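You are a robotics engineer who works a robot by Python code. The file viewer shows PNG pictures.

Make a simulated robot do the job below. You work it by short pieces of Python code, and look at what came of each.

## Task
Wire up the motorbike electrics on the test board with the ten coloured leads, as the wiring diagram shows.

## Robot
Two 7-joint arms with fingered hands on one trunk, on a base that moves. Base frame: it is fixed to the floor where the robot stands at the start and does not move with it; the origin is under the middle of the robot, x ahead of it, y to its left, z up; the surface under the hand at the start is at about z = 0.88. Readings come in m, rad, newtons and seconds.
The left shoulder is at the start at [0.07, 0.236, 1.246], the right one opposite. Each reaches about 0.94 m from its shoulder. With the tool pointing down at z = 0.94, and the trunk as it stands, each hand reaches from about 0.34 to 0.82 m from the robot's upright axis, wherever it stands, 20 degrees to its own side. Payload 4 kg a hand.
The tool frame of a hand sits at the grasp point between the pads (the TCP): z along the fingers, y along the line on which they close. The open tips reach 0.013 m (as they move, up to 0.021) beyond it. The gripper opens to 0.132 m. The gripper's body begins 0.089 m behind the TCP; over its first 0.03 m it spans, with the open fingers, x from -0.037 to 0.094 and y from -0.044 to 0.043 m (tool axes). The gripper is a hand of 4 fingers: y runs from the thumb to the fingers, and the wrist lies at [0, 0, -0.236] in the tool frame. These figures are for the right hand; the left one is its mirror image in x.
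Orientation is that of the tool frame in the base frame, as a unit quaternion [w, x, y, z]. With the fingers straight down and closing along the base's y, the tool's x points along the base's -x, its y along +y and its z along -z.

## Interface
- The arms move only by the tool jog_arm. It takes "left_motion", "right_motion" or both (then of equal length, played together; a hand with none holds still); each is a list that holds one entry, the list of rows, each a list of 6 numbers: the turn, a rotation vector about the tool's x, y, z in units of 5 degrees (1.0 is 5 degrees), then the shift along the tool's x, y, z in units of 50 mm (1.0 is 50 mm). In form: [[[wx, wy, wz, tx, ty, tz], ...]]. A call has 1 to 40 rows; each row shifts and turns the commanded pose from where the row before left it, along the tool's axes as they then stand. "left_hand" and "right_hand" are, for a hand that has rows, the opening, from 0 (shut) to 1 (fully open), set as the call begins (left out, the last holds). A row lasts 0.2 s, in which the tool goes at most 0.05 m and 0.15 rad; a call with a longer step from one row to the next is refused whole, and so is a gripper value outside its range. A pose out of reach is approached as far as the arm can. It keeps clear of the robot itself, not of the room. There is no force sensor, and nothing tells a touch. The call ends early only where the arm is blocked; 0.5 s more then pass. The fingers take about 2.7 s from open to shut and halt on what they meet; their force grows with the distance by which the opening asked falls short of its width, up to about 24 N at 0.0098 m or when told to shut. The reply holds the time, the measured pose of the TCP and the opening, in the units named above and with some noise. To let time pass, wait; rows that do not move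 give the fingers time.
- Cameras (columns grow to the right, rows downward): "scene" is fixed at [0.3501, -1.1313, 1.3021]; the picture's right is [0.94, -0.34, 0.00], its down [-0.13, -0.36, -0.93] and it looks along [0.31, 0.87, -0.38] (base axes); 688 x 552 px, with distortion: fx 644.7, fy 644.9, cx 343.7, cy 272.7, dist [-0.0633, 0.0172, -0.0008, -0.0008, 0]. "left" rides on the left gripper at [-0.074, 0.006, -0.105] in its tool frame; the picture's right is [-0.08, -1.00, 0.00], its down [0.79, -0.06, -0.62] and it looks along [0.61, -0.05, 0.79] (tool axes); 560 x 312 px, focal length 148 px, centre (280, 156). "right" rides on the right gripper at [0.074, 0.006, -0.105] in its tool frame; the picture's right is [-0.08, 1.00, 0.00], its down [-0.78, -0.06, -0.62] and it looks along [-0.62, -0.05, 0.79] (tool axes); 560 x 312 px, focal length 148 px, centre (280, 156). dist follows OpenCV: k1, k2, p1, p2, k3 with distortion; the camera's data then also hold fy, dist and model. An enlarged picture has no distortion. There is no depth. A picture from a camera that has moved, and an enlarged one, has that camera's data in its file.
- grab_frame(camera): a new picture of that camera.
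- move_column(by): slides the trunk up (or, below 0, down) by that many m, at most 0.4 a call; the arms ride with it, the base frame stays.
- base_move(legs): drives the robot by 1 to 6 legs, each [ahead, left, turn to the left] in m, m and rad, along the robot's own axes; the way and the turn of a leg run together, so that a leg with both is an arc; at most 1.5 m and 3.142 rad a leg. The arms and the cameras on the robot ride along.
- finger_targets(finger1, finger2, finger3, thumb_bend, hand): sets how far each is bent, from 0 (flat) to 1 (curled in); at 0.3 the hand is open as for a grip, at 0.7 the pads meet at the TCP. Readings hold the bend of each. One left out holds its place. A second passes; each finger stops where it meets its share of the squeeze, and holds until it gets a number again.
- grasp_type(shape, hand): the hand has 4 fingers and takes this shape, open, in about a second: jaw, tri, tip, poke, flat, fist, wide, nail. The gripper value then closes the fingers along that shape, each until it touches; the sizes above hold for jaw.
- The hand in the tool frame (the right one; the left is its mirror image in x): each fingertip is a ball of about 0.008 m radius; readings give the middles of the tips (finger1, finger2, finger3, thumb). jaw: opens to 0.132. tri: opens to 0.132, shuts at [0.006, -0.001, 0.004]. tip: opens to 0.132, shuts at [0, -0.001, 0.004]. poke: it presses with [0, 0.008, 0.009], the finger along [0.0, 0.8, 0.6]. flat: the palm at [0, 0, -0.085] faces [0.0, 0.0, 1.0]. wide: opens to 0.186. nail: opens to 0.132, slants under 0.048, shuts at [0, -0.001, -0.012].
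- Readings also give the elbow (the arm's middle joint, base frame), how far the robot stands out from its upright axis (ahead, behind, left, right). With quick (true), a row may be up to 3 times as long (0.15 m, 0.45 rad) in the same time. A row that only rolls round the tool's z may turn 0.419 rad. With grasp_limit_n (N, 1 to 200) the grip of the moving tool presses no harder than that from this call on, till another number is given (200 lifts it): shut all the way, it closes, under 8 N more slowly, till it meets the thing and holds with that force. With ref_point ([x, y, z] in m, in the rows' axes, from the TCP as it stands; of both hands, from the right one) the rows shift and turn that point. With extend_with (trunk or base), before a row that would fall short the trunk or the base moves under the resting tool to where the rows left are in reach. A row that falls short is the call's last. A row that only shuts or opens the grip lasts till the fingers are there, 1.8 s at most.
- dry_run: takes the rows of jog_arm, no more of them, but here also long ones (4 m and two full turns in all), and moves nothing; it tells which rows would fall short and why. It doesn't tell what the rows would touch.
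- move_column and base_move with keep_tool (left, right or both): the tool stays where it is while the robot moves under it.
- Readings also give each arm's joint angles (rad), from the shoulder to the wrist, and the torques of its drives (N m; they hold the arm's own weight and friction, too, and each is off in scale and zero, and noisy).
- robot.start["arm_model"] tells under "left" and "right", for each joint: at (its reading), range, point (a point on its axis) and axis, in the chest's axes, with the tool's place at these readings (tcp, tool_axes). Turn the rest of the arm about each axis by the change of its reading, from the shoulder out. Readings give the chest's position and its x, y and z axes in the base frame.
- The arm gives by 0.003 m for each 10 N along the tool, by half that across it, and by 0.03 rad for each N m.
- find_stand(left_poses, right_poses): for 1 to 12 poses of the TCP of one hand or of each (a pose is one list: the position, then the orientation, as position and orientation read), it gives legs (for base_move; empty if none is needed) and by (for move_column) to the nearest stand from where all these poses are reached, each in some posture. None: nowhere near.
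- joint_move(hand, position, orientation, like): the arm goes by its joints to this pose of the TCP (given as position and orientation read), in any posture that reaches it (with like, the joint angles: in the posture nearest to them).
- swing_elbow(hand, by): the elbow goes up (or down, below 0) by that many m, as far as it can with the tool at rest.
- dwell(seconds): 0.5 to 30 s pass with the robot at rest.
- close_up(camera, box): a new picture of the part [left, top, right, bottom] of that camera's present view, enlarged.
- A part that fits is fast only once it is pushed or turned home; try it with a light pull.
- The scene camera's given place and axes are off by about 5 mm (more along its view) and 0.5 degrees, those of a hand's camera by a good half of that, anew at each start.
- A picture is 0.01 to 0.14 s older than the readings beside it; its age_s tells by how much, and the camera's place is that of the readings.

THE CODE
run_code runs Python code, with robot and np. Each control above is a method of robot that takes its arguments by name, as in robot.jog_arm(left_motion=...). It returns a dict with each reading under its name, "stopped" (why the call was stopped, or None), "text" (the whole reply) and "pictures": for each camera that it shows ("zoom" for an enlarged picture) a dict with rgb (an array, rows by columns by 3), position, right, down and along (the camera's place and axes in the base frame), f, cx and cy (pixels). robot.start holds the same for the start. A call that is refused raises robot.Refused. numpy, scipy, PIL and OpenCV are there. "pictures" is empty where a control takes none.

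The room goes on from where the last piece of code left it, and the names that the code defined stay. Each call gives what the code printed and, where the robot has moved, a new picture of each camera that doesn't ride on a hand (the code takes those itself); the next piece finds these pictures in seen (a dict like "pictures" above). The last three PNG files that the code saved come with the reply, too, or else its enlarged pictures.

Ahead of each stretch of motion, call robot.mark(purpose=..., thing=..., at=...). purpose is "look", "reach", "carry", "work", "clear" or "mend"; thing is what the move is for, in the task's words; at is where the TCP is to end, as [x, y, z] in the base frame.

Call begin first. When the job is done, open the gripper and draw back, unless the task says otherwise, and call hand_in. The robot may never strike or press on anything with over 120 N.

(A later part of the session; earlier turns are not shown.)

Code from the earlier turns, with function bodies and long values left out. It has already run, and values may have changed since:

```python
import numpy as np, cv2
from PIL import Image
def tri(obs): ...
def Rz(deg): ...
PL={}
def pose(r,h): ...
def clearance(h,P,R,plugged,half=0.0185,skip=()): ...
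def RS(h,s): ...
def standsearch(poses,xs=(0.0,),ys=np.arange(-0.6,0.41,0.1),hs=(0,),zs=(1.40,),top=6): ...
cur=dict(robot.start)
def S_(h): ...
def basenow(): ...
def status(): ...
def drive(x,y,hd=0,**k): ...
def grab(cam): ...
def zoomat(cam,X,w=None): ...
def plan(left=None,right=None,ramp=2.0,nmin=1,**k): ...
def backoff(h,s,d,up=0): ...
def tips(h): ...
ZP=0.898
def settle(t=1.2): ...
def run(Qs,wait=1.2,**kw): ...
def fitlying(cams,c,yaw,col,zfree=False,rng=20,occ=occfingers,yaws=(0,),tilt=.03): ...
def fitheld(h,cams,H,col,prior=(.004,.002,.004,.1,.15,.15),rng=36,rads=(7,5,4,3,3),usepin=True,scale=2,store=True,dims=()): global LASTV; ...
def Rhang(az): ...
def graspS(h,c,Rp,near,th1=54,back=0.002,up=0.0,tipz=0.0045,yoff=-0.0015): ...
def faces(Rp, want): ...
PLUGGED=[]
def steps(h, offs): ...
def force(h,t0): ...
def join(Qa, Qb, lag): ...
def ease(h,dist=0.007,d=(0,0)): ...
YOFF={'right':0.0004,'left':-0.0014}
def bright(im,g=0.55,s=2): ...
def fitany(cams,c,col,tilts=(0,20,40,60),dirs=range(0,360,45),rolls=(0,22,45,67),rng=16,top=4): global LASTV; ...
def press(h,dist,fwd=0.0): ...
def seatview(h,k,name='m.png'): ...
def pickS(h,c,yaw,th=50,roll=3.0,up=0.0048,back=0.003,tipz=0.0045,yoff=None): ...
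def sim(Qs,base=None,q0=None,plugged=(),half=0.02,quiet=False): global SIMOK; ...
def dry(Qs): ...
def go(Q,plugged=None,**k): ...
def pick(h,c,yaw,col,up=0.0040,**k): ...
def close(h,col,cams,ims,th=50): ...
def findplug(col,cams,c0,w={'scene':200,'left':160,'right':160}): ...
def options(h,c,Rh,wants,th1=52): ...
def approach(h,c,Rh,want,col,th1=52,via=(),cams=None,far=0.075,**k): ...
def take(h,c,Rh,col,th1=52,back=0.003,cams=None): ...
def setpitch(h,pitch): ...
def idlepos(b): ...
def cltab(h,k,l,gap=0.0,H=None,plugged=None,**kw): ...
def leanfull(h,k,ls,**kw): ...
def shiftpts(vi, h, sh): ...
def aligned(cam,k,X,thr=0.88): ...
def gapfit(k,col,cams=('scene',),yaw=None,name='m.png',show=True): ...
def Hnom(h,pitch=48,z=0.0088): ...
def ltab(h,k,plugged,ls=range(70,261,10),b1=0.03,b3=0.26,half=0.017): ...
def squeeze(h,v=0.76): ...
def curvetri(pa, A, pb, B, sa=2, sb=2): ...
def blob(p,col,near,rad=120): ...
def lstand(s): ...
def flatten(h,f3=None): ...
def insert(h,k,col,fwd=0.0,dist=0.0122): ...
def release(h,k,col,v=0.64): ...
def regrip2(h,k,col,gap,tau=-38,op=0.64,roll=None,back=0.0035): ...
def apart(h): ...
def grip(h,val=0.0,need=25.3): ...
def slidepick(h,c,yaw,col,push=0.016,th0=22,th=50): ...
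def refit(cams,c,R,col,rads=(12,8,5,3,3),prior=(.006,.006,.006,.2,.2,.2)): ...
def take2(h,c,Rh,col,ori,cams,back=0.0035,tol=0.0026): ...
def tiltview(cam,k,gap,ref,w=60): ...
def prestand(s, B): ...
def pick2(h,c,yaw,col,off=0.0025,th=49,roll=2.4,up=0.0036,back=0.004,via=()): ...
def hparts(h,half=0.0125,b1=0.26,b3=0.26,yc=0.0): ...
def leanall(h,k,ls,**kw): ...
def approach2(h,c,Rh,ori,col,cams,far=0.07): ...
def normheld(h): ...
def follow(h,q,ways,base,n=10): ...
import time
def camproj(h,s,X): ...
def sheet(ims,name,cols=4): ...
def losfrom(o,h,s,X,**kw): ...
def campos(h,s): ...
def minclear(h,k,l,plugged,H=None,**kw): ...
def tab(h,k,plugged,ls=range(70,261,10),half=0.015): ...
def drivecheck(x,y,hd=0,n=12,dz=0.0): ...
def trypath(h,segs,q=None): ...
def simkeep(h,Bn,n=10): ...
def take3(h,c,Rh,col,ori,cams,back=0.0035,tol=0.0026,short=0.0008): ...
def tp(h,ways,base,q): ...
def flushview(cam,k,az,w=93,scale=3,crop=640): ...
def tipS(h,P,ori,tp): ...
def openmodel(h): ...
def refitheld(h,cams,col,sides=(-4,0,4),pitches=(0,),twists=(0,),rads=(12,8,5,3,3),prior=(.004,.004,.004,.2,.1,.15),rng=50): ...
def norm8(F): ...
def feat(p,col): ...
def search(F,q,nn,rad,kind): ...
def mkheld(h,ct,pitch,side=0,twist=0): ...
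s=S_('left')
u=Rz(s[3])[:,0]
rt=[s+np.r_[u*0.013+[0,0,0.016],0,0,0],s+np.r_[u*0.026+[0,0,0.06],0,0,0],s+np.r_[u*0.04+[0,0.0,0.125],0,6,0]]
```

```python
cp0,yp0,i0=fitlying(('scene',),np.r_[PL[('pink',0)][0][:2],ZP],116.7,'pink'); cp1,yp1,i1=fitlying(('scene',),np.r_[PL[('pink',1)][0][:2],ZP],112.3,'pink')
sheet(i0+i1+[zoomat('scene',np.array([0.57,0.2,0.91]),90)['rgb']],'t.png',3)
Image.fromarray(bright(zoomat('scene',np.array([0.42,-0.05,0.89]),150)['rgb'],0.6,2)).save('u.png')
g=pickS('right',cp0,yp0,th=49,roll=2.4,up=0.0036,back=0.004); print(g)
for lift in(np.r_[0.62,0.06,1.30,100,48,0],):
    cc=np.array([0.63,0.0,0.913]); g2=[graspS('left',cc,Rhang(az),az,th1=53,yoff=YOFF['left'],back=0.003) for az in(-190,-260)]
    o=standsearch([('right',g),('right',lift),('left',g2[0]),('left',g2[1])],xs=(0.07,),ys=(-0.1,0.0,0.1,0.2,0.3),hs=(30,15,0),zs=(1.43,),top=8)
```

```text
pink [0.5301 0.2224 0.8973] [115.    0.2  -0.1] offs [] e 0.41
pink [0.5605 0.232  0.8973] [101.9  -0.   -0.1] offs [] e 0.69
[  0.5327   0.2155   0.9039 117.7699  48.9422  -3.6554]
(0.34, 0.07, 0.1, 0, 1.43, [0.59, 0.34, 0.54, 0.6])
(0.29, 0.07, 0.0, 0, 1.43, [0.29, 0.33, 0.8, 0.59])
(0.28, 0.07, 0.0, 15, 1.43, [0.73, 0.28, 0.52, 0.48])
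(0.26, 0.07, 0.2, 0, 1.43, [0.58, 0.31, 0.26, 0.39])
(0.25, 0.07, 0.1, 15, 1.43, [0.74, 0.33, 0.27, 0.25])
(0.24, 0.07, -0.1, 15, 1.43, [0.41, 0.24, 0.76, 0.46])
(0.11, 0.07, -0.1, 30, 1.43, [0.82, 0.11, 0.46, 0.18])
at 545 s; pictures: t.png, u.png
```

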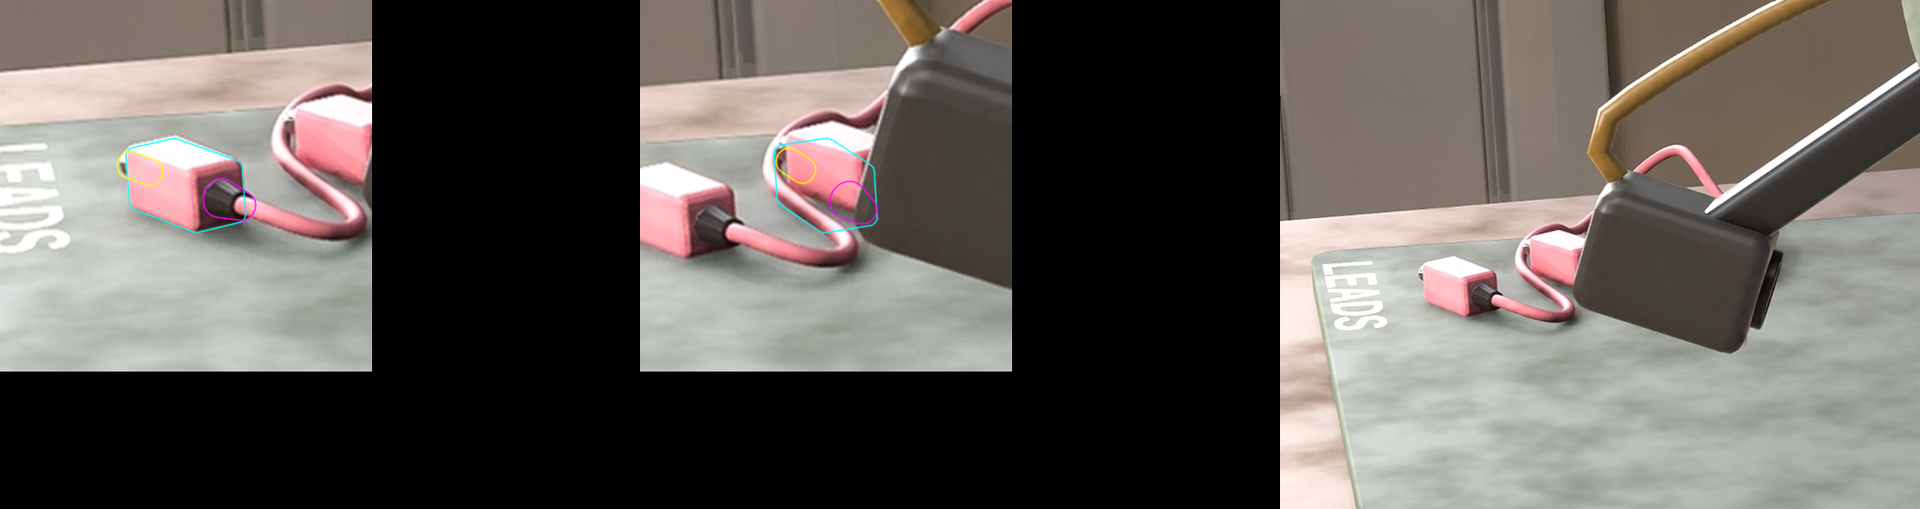

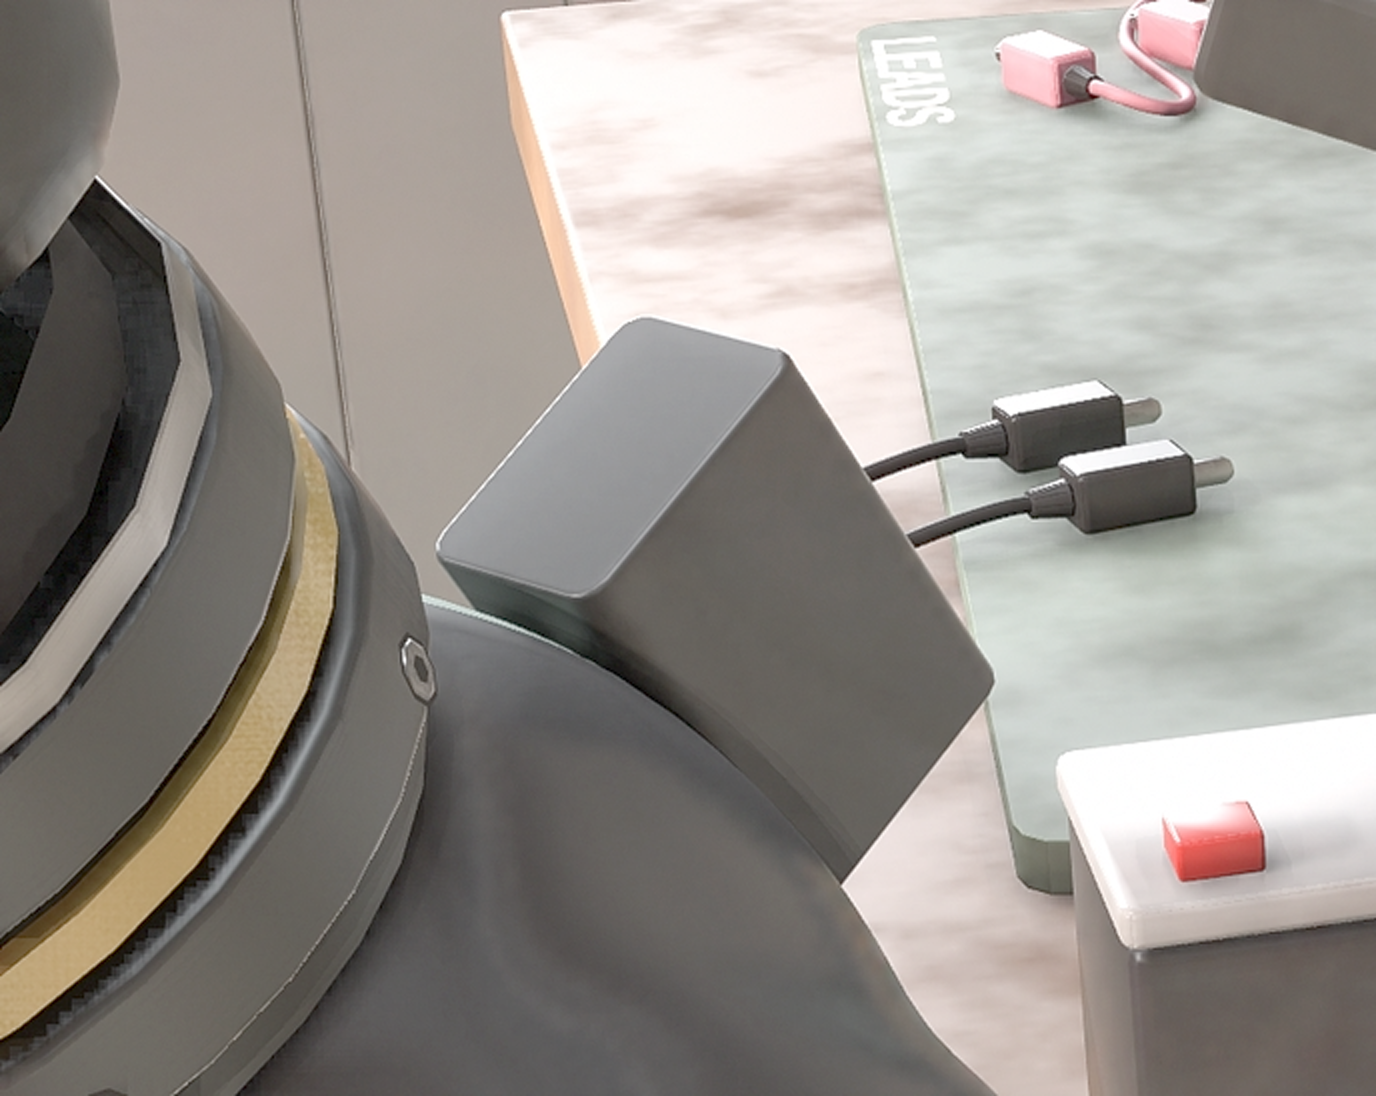

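```python
B=(0.07,0.06,5); cp0=np.array([0.532,0.227,ZP])
g=pickS('right',cp0,115,th=49,roll=2.4,up=0.0036,back=0.004); pre=backoff('right',g,0.012,0.02)
dR=pre+[0.0,-0.05,0.14,0,0,0]; dL=np.r_[0.53,0.40,1.10,-215,-28,0]
pR=prestand(dR,B); pL=prestand(dL,B); print(pR,pL)
robot.mark(purpose='reach',thing='pink lead, first plug',at=[float(x) for x in g[:3]])
sR=S_('right'); wr=(sR+pR)/2; wr[2]=1.10; wr[0]=0.45
Qa=plan(left=[pL],v=0.035,ramp=2.5); Qb=plan(right=[wr,pR],v=0.04,rnd=1.0,ramp=2.5)
Q=join(Qa,Qb,1)
if go(Q,wait=0.1,left_hand=0.2,right_hand=0.18):
    drivecheck(*B); status()
```

```text
[  0.4799  -0.4954   1.0717 102.5223  48.9422  -3.6554] [   0.5346   -0.2633    1.1    -230.2357  -28.        0.    ]
left rows 22 joint margin min 0.36 end 0.37 | hand 0.084 head at 0 | arm 0.207 bat at 3 q [ 1.39  1.38 -1.57  2.14 -0.95 -0.13 -0.01]
right rows 22 joint margin min 0.14 end 0.59 | hand 0.101 pEARTH at 22 | arm 0.131 scenecam at 6 q [ 1.24  0.53 -1.53  1.58 -0.88  0.37  2.26]
arm-arm 0.139 at 22, end 0.139
dry ok
left at [   0.5336   -0.2628    1.0981 -229.8836  -28.3633    0.323 ] err mm [-1.   0.5 -1.9] deg [ 0.35 -0.36  0.32] settled [ 0.6  0.9 -0.2] open 0.0276 t 550.2
right at [  0.4788  -0.4947   1.0716 102.5506  48.8887  -3.7735] err mm [-1.   0.7 -0.1] deg [ 0.03 -0.05 -0.12] settled [-1.2 -0.4  0.9] open 0.0251 t 550.2
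[('left', (0.127, 'bat', 0.0)), ('right', (0.084, 'bat', 0.17))]
t 550.2 base [-0.0005, -0.4687, -0.179] chest [0.0023, -0.4673, 1.4316]
left [   0.5336   -0.2628    1.0981 -229.8836  -28.3633    0.323 ] open 0.0276 q [ 1.9   1.36 -2.14  2.17 -0.83 -0.11  0.04]
right [  0.4788  -0.4947   1.0716 102.5506  48.8887  -3.7735] open 0.0251 q [ 1.26  0.55 -1.56  1.62 -0.85  0.37  2.29]
at 550 s; pictures: scene
```

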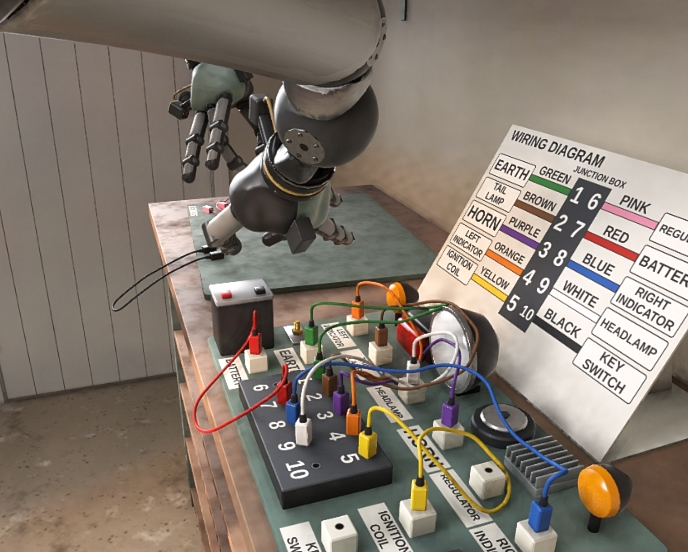

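```python
r=drive(*B); print(r.get('stopped')); settle(0.4); status()
cp0,yp0,i0=fitlying(('right','left'),cp0,115,'pink'); cp1,yp1,i1=fitlying(('right','left'),np.r_[PL[('pink',1)][0][:2],ZP],112.3,'pink'); sheet(i0+i1,'t.png',4)
print((Rz(yp0).T@(cp1-cp0)*1000).round(1))
PA=zoomat('right',np.array([0.57,0.24,0.9]),200); Image.fromarray(bright(PA['rgb'],0.8,2)).save('m.png')
```

```text
None
t 553.7 base [0.072, 0.0646, 0.091] chest [0.0714, 0.0622, 1.4304]
left [   0.5316    0.3961    1.0994 -214.6306  -28.3186    0.2476] open 0.0276 q [ 1.9   1.36 -2.14  2.17 -0.83 -0.11  0.04]
right [  0.5385   0.1599   1.0709 117.8282  48.9829  -3.7025] open 0.0251 q [ 1.26  0.55 -1.56  1.62 -0.85  0.37  2.28]
pink [0.5277 0.2211 0.8973] [115.9   0.3  -0.1] offs [[-0.2, 0.1, -0.1]] e 0.84
pink [0.564  0.2408 0.8973] [112.1   0.3   0.6] offs [[0.1, 0.0, 0.0]] e 0.66
[  1.8 -41.2   0.1]
at 554 s; pictures: scene, t.png, m.png
```

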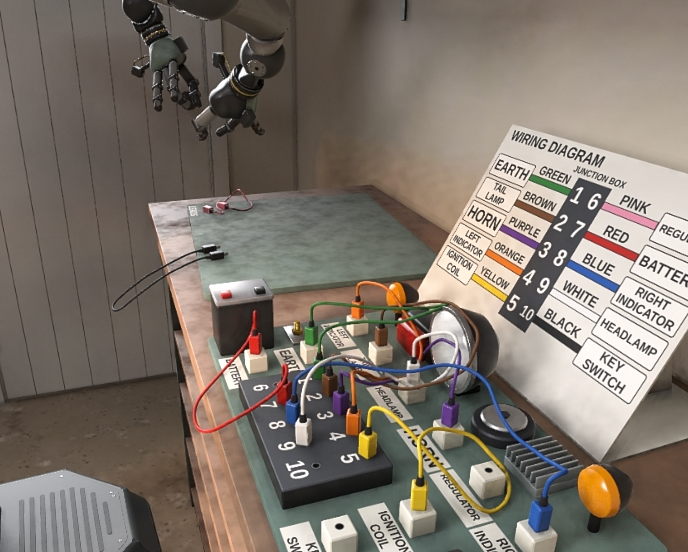

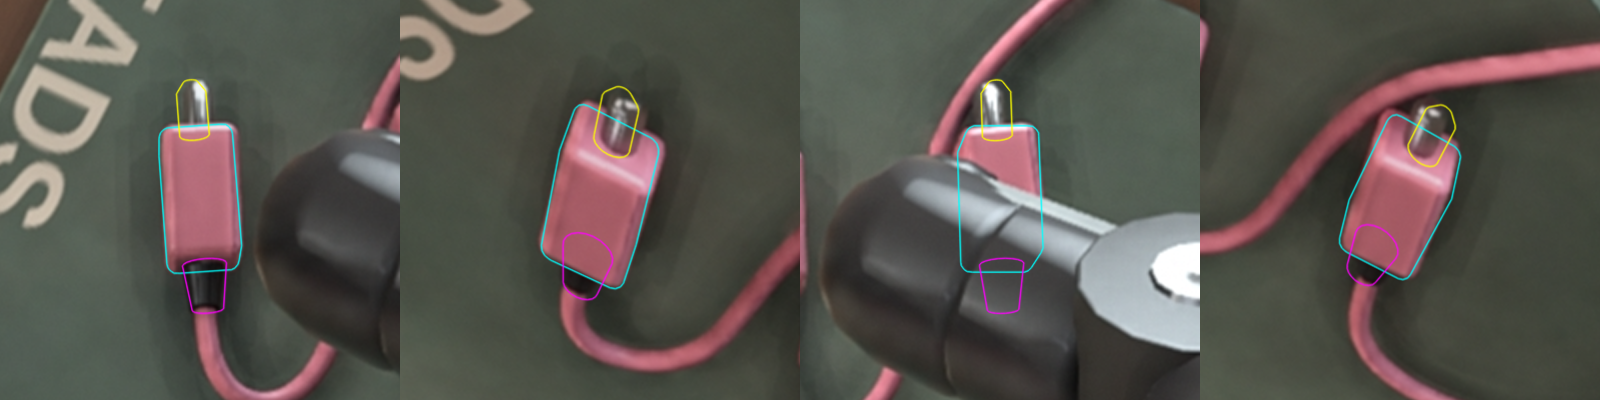

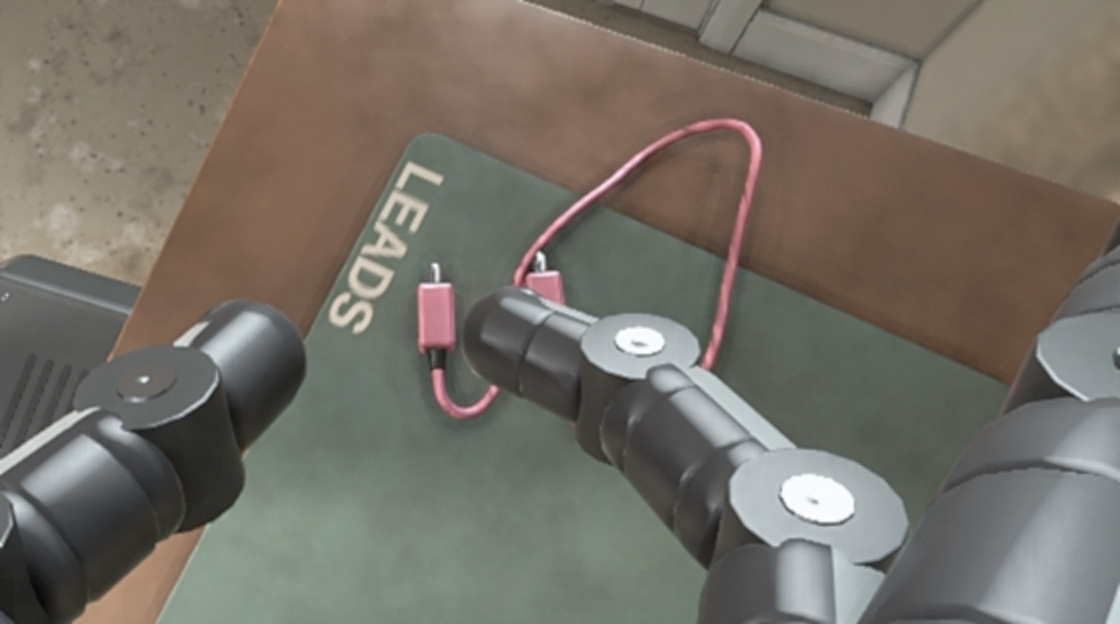

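```python
g=pickS('right',cp0,yp0,th=50,roll=2.4,up=0.0036,back=0.004); pre=backoff('right',g,0.012,0.02)
if go(plan(right=[pre],v=0.03,ramp=2.0),wait=0.4):
    cp0,yp0,i0=fitlying(('right','left'),cp0,yp0,'pink')
    res=pick2('right',cp0,yp0,'pink',off=0.0025,th=50,up=0.0042)
```

```text
right rows 7 joint margin min 0.59 end 0.65 | hand 0.025 mat at 7 | arm 0.115 mat at 7 q [ 1.03  0.29 -1.58  1.17 -0.81  0.38  1.99]
arm-arm 0.135 at 6, end 0.135
dry ok
right at [  0.534    0.2105   0.9315 119.1756  49.9026  -4.1089] err mm [-0.2  4.6  0.1] deg [ 0.38 -0.04 -0.38] settled [-0.8  1.9  0.7] open 0.0251 t 556.1
pink [0.5289 0.2241 0.8973] [113.8   0.4  -0.9] offs [[-0.9, -0.3, -0.1]] e 0.97
right rows 4 joint margin min 0.67 end 0.67 | hand -0.002 mat at 4 | arm 0.088 mat at 4 q [ 0.98  0.27 -1.6   1.13 -0.75  0.36  1.99]
arm-arm 0.132 at 0, end 0.137
dry ok
right at [  0.5287   0.2158   0.9055 117.0461  49.7275  -3.9075] err mm [-0.4 -0.3  1.1] deg [ 0.41 -0.21 -0.18] settled [-2.   0.9  0.8] open 0.0251 t 557.3
tips above mat mm [44.6 12.2  8.3 11.3]
pink [0.5281 0.2224 0.8975] [113.4  -0.1   0.9] offs [] e 0.93
pinch from the plug centre (along, across, up) [-2.8  1.6  5.1] yaw off -0.3
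at 557 s; pictures: scene, t.png
```

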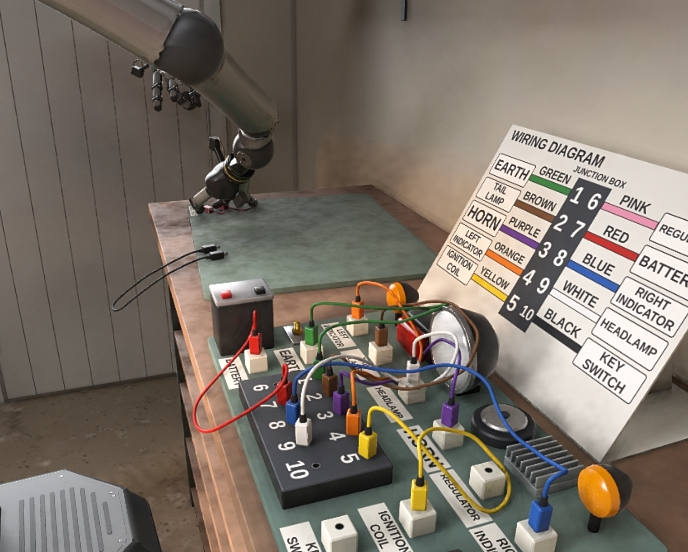

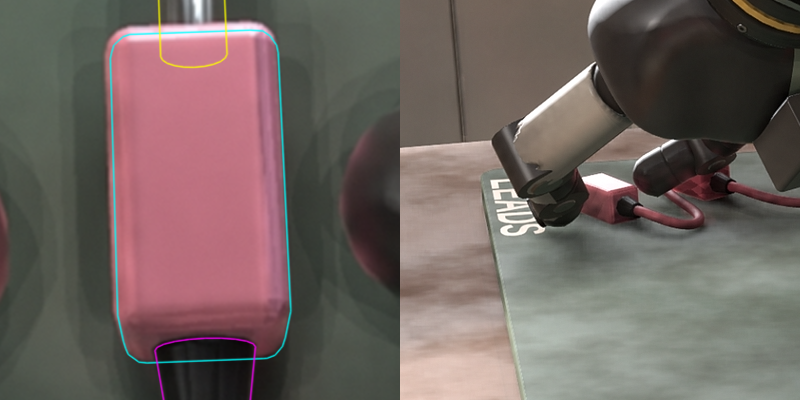

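```python
cp0,yp0,e=res
c2,y2,ims=fitlying(('right',),cp0,yp0,'pink',zfree=True,rng=6); P,R=pose(cur,'right'); m=P+R@[0,YOFF['right'],0.0045]; print((Rz(y2).T@(m-c2)*1000).round(1))
ims.append(bright(zoomat('left',cp0,50)['rgb'],0.7,1)); ims.append(bright(zoomat('scene',cp0,40)['rgb'],0.7,1)); sheet(ims,'t.png',3)
```

```text
pink [0.5284 0.2215 0.902 ] [113.6  -0.5  -0. ] offs [] e 0.39
[-1.9  1.5  0.6]
at 557 s; pictures: t.png
```

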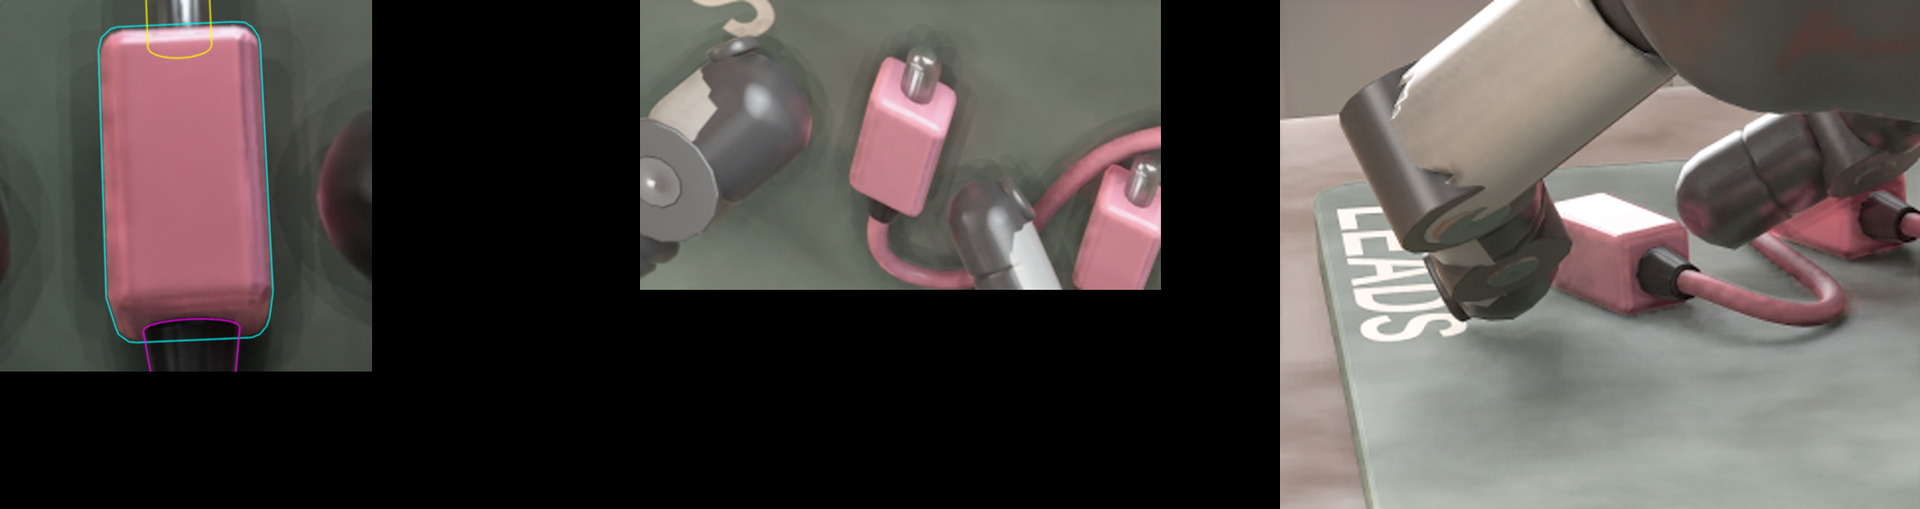

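```python
h='right'; t0=np.array(cur[h+'_joint torques']); run(steps(h,[[0,0,-0.0012]]),wait=0.4); print(force(h,t0),((tips(h)[:,2]-0.891)*1000).round(1))
ok=grip(h,0.0,need=26.0); P,R=pose(cur,h); H0=(R.T@(cp0-P),R.T@Rz(yp0))
robot.mark(purpose='carry',thing='pink lead',at=[0.62,0.07,1.30])
if ok: run(steps(h,[[0,0,0.006],[0,-0.001,0.018],[0,-0.002,0.03]]),wait=0.2)
ims=fitheld(h,('right','left'),H0,'pink',rng=30); normheld(h); sheet(ims,'t.png',2); print(cur['right_bend'],apart(h))
```

```text
right at [  0.53     0.2154   0.9041 116.6587  49.7974  -3.53  ] err mm [ 1.3 -0.4 -0.2] deg [-0.39  0.07  0.38] settled [-1.4 -0.3 -0.2] open 0.0255 t 558.0
[-0.1 -0.3 -1.2] [42.8 10.7  7.6 10. ]
right open 0.0055 tips [[0.0001, 0.0108, 0.0045], [-0.0007, -0.0124, 0.0038]] t 559.9
right apart 23.2 [0.09, 0.68, 0.05, 0.68] t 559.9
right at [  0.5299   0.2143   0.9348 116.5732  49.6557  -3.5765] err mm [-2.3  0.7  0.5] deg [-0.31 -0.12  0.4 ] settled [-0.7 -0.8  1. ] open 0.0058 t 561.0
pink right c [0.5273 0.2202 0.926 ] axis [-0.4801  0.8757  0.0515] | in tool mm [-2.5 -0.3 10.6] pitch 46.6 side -4.8 offs [[-0.2, -0.1, 0.0]] e 0.61 []
[0.25, 0.68, 0.21, 0.68] 24.468346899617067
at 561 s; pictures: scene, t.png
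```

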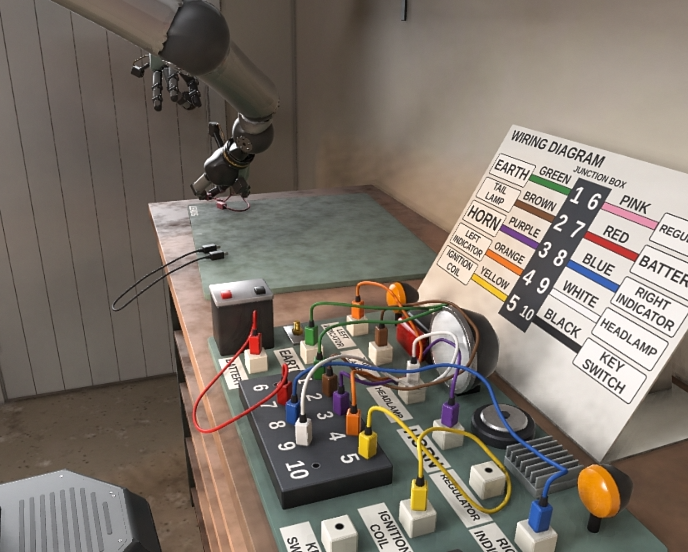

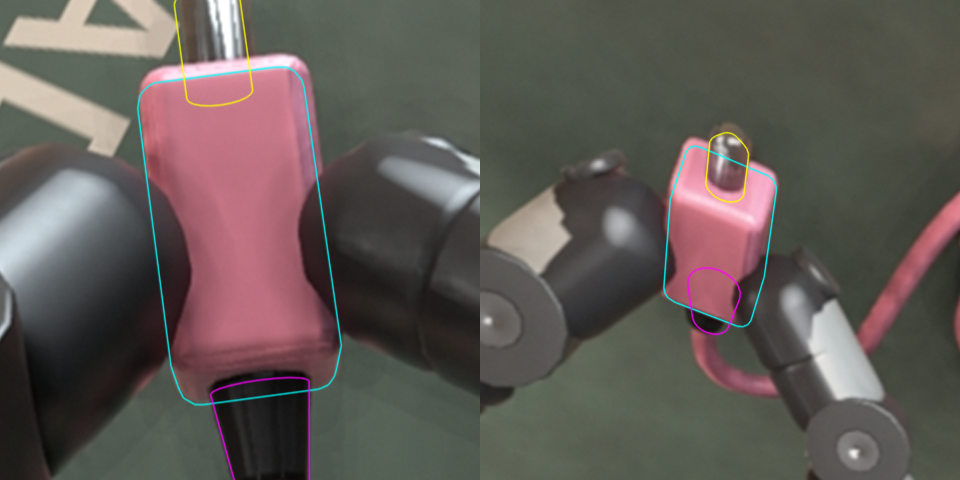

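```python
s=S_('right'); w1=np.r_[0.555,0.19,1.06,112,49,-2]; w2=np.r_[0.60,0.165,1.21,104,48,0]; w3=np.r_[0.61,0.16,1.302,103,48,0]
print(trypath('right',[([s,w1,w2,w3],basenow())]))
Q1=plan(right=[w1,w2],v=0.04,rnd=1.0,ramp=1.5)['right']; Q2=plan(right=[w3],v=0.011,ramp=1.5,start=Q1[-1])['right']
if go({'right':np.vstack([Q1,Q2[1:]])},wait=1.2):
    p=zoomat('scene',np.array([0.60,0.14,0.94]),114); sheet([bright(p['rgb'],0.8,1),bright(grab('left')['rgb'],0.8,2)],'t.png',2)
```

```text
('margin 0.28 end 0.28', (0.075, 'shelf'), array([ 1.53,  0.53, -1.23,  1.57, -1.18,  0.45,  2.64]))
right rows 19 joint margin min 0.30 end 0.30 | hand 0.021 mat at 0 | arm 0.075 shelf at 19 q [ 1.55  0.53 -1.25  1.57 -1.17  0.46  2.65]
arm-arm 0.124 at 5, end 0.233
dry ok
right at [  0.6109   0.1572   1.3006 102.7384  48.1137   0.284 ] err mm [ 0.9 -2.8 -1.4] deg [-0.26  0.11  0.28] settled [1.  0.9 0.3] open 0.0057 t 565.8
at 567 s; pictures: scene, t.png
```

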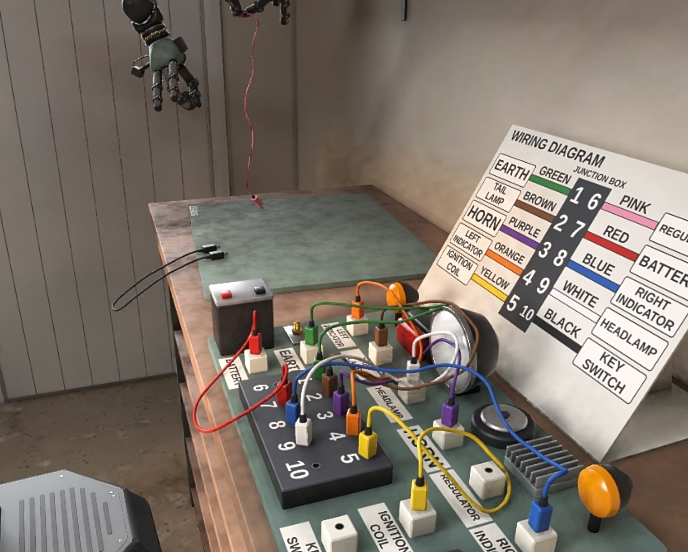

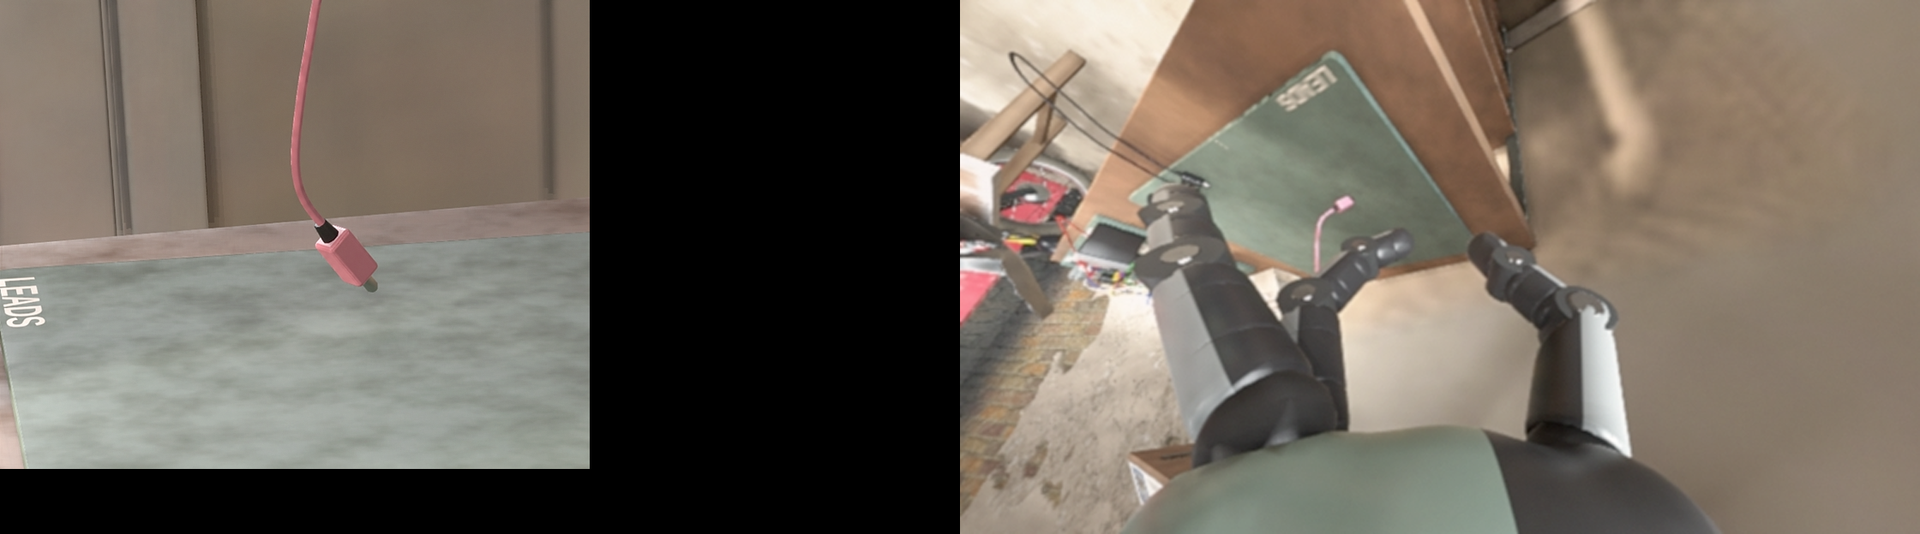

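```python
for i in range(3):
    c=findplug('pink',('scene','left'),np.array([0.612,0.14,0.93]),w={'scene':114,'left':140}); time.sleep(0.4)
c,Rh,ims=fitany(('scene','left','right'),c,'pink',tilts=(30,45,60,75),rng=16); sheet(ims,'t.png',3)
options('left',c,Rh,range(-330,-119,30),th1=53)
```

```text
found [0.6641 0.3209 0.8684] [0.0094 0.0094]
found [0.6642 0.3207 0.8686] [0.0092 0.0092]
found [0.6646 0.3203 0.869 ] [0.0087 0.0087]
[([0.52, -0.1, -0.85], 0.48), ([0.74, -0.02, -0.67], 0.16), ([0.57, -0.11, -0.81], 0.52), ([0.41, -0.51, -0.76], 0.48)]
pink c [0.6651 0.3145 0.868 ] axis [ 0.7405 -0.0196 -0.6717] tilt 48 to az -2 face az -29 tip z over mat -37.5 offs [[0.0, 0.0, 0.0], [0.0, 0.0, 0.0]] e 0.16
-330 [   0.661    0.317    0.873 -310.884  -12.262  -45.818] (np.float64(-0.03640162142044539), 'bench') 0.99
-300 [   0.661    0.317    0.873 -310.884  -12.262  -45.818] (np.float64(-0.03640162142044539), 'bench') 0.99
-270 [   0.661    0.317    0.873 -310.884  -12.262  -45.818] (np.float64(-0.03640162142044539), 'bench') 0.99
-240 [   0.661    0.317    0.873 -310.884  -12.262  -45.818] (np.float64(-0.03640162142044539), 'bench') 0.99
-210 [   0.658    0.315    0.87  -258.132  -74.56   -64.475] (np.float64(-0.06398343686029917), 'bench') 0.81
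-180 [   0.658    0.315    0.87  -258.132  -74.56   -64.475] (np.float64(-0.06398343686029917), 'bench') 0.81
-150 [  0.66    0.312   0.872 -71.726 -36.592  60.786] (np.float64(-0.04259383966920481), 'bench') 0.48
-120 [  0.66    0.312   0.872 -71.726 -36.592  60.786] (np.float64(-0.04259383966920481), 'bench') 0.48
at 569 s; pictures: t.png
```

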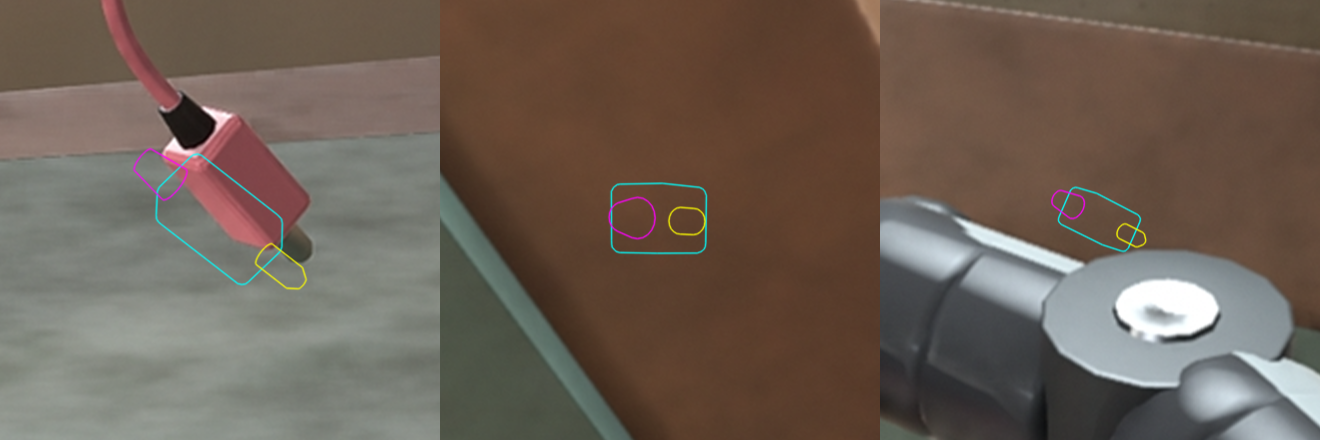

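```python
c,e=tri([(grab('scene'),256.5,200),(grab('left'),224,118.4)]); print(c,e)
for i in range(3):
    c2=findplug('pink',('scene','left'),c,w={'scene':50,'left':50}); time.sleep(0.4)
c,Rh,ims=fitany(('scene','left','right'),c2,'pink',tilts=(30,45,60,75),rng=16); sheet(ims,'t.png',3)
options('left',c,Rh,range(-330,-119,30),th1=53)
```

```text
[0.6232 0.1685 0.923 ] [np.float64(0.002823683438508653), np.float64(0.0028236834385088785)]
found [0.6345 0.1597 0.9202] [0.0019 0.0019]
found [0.6345 0.1601 0.92  ] [0.0019 0.0019]
found [0.6345 0.1597 0.9202] [0.0019 0.0019]
[([0.59, 0.19, -0.78], 0.38), ([0.59, 0.2, -0.78], 0.39), ([0.59, 0.2, -0.78], 0.38), ([0.59, 0.19, -0.78], 0.4)]
pink c [0.6349 0.1596 0.9212] axis [ 0.5939  0.1902 -0.7817] tilt 39 to az 18 face az -65 tip z over mat 13.3 offs [[-0.1, -0.0, -0.0], [-0.1, 0.1, 0.0]] e 0.38
-330 [   0.633    0.16     0.928 -334.611    1.185   -5.954] (np.float64(0.023056584574784753), 'mat') 0.32
-300 [   0.633    0.16     0.928 -334.611    1.185   -5.954] (np.float64(0.023056584574784753), 'mat') 0.32
-270 [   0.629    0.161    0.926 -271.266  -33.592  -47.582] (np.float64(-0.0416450771567063), 'mat') 0.81
-240 [   0.629    0.161    0.926 -271.266  -33.592  -47.582] (np.float64(-0.0416450771567063), 'mat') 0.81
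-210 [   0.629    0.161    0.926 -271.266  -33.592  -47.582] (np.float64(-0.0416450771567063), 'mat') 0.81
-180 [   0.629    0.157    0.925 -133.315  -74.065   22.194] (np.float64(-0.02840831714830917), 'mat') 0.29
-150 [   0.629    0.157    0.925 -133.315  -74.065   22.194] (np.float64(-0.02840831714830917), 'mat') 0.29
-120 [   0.629    0.157    0.925 -133.315  -74.065   22.194] (np.float64(-0.02840831714830917), 'mat') 0.29
at 569 s; pictures: t.png
```

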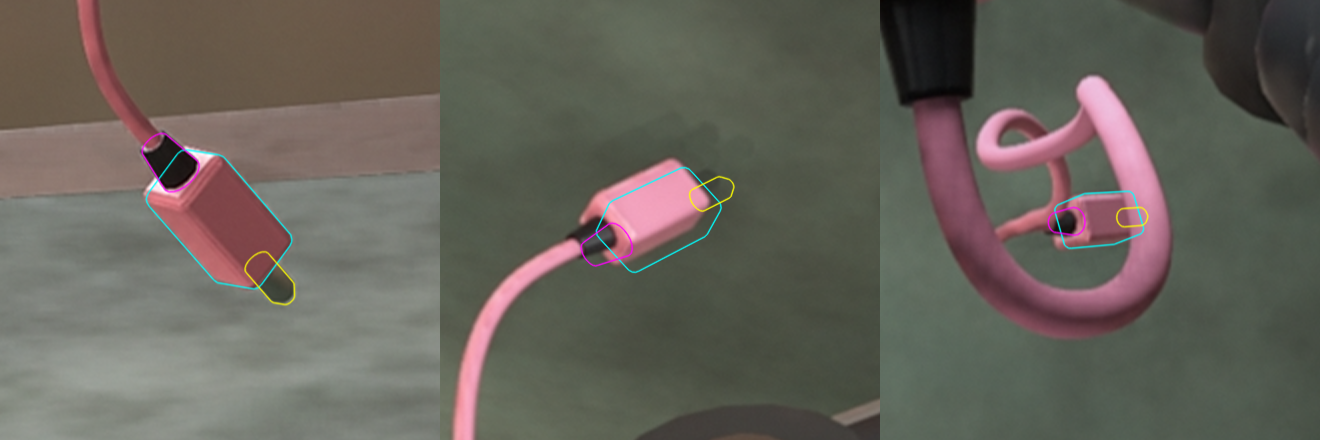

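```python
def gpose(h,c,Rh,want,th1=53,back=0.0035,short=0.0008):
    Rp=faces(Rh,want); return graspS(h,c,Rp,want,th1=th1,yoff=YOFF[h],back=back,tipz=0.004+short),Rp
dz=0.05; c5=c+[0,0,dz]; g,Rp=gpose('left',c5,Rh,-250); print(g,Rp.round(2),clearance('left',g[:3],RS('left',g),[]))
far=g+np.r_[0.055*Rp[:,2]-0.02*Rp[:,0],0,0,0]
robot.mark(purpose='reach',thing='pink lead, second plug',at=[float(x) for x in g[:3]])
Qa=plan(right=[S_('right')+[0,0,dz,0,0,0]],v=0.009,ramp=3.0); Qb=plan(left=[far],v=0.03,ramp=2.5)
Q=join(Qa,Qb,0); print([round(float(clearance('left',s[:3],RS('left',s),[])[0]),3) for s in Q['left']])
if go(Q,wait=1.0):
    for i in range(2):
        c2=findplug('pink',('scene','left'),c5,w={'scene':50,'left':90}); time.sleep(0.4)
    c,Rh,ims=refit(('left','scene','right'),c2,Rh,'pink',rads=(16,12,8,5,3,3)); sheet(ims,'t.png',3)
```

```text
[   0.6289    0.1606    0.9763 -271.2664  -33.5916  -47.5821] [[ 0.59 -0.68 -0.42]
 [ 0.19 -0.39  0.9 ]
 [-0.78 -0.61 -0.1 ]] (np.float64(0.008914343772740793), 'mat')
[0.205, 0.201, 0.187, 0.163, 0.141, 0.118, 0.096, 0.075, 0.054, 0.034, 0.023, 0.019]
left rows 11 joint margin min 0.32 end 0.53 | hand 0.019 mat at 11 | arm 0.157 mat at 11 q [ 0.95  0.92 -1.85  1.98  0.26 -0.58 -1.25]
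right rows 11 joint margin min 0.30 end 0.30 | hand 0.078 shelf at 0 | arm 0.074 shelf at 11 q [ 1.66  0.53 -1.29  1.55 -1.16  0.55  2.7 ]
arm-arm 0.206 at 5, end 0.258
dry ok
right at [  0.6114   0.1573   1.3495 102.6413  48.1497   0.345 ] err mm [ 0.4  0.1 -1.1] deg [-0.1   0.04  0.06] settled [-0.1 -0.8  0.5] open 0.0057 t 572.0
left at [   0.5951    0.2063    0.9863 -271.0947  -33.6599  -47.3576] err mm [1.4 0.1 0.1] deg [ 0.17 -0.07  0.22] settled [ 2.6  1.7 -2. ] open 0.0279 t 572.0
found [0.6409 0.1549 0.9691] [0.0003 0.0003]
found [0.6409 0.1547 0.9692] [0.0003 0.0003]
pink [0.6386 0.1521 0.9685] axis [ 0.6    0.159 -0.784] az -73 e 0.67
at 572 s; pictures: scene, t.png
```

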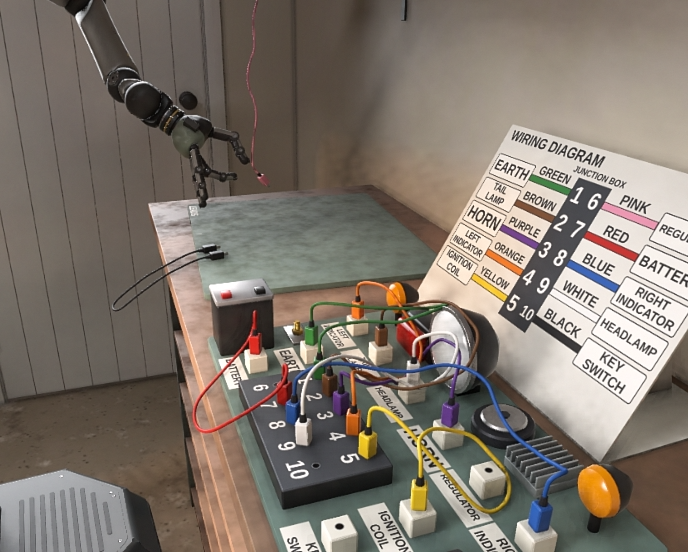

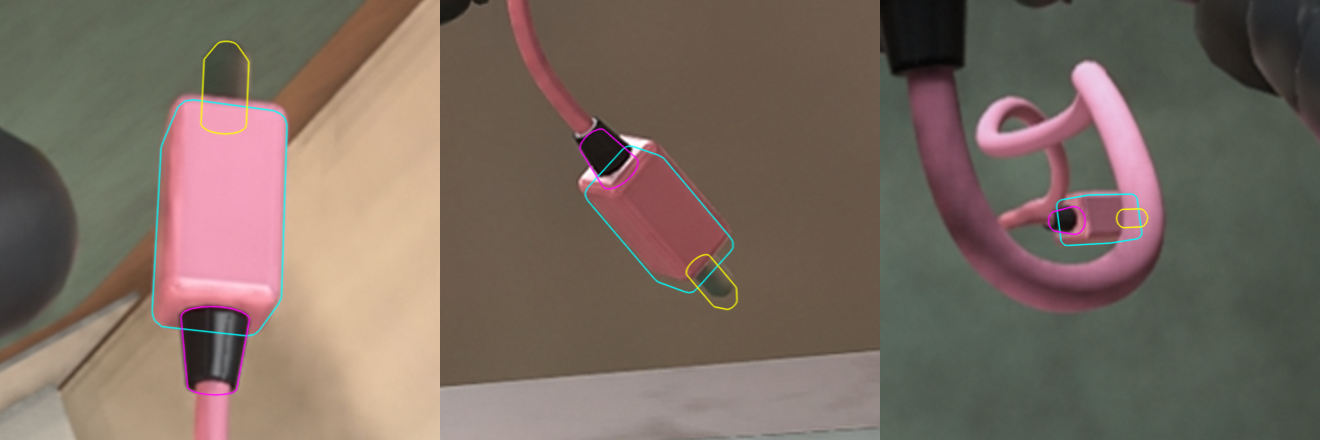

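```python
c=c+[0.001,0.001,0]; g,Rp=gpose('left',c,Rh,-250); print(g,clearance('left',g[:3],RS('left',g),[]))
pre=g+np.r_[0.02*Rp[:,2]-0.005*Rp[:,0],0,0,0]
if go(plan(left=[pre,g],v=0.014,rnd=0.6,ramp=2.0),wait=0.9):
    h='left'; c2,R2,ims=refit(('left','scene','right'),c,Rh,'pink'); P,R=pose(cur,h); err=R.T@(c2-R2[:,0]*0.0035-P)-[0,YOFF[h],0.004]; print('plug off the aim, tool mm',(err*1000).round(1),(R.T@faces(R2,-250)).round(2)); sheet(ims,'t.png',3)
```

```text
[   0.634     0.1545    0.9738 -278.6927  -29.5176  -45.4517] (np.float64(0.00789701531605179), 'mat')
left rows 7 joint margin min 0.46 end 0.69 | hand 0.008 mat at 7 | arm 0.152 mat at 7 q [ 1.03  0.76 -1.8   1.83  0.01 -0.52 -1.19]
arm-arm 0.215 at 7, end 0.215
dry ok
left at [   0.6346    0.1557    0.9747 -278.6977  -29.4196  -45.5013] err mm [0.6 1.2 0.9] deg [-0.01  0.1  -0.05] settled [ 1.4  0.2 -1.8] open 0.0279 t 574.0
pink [0.6391 0.1536 0.9691] axis [ 0.59   0.215 -0.778] az -63 e 0.66
plug off the aim, tool mm [0.6 1.2 0.7] [[-0.65  0.14 -0.75]
 [-0.01  0.98  0.19]
 [ 0.76  0.13 -0.63]]
at 574 s; pictures: scene, t.png
```

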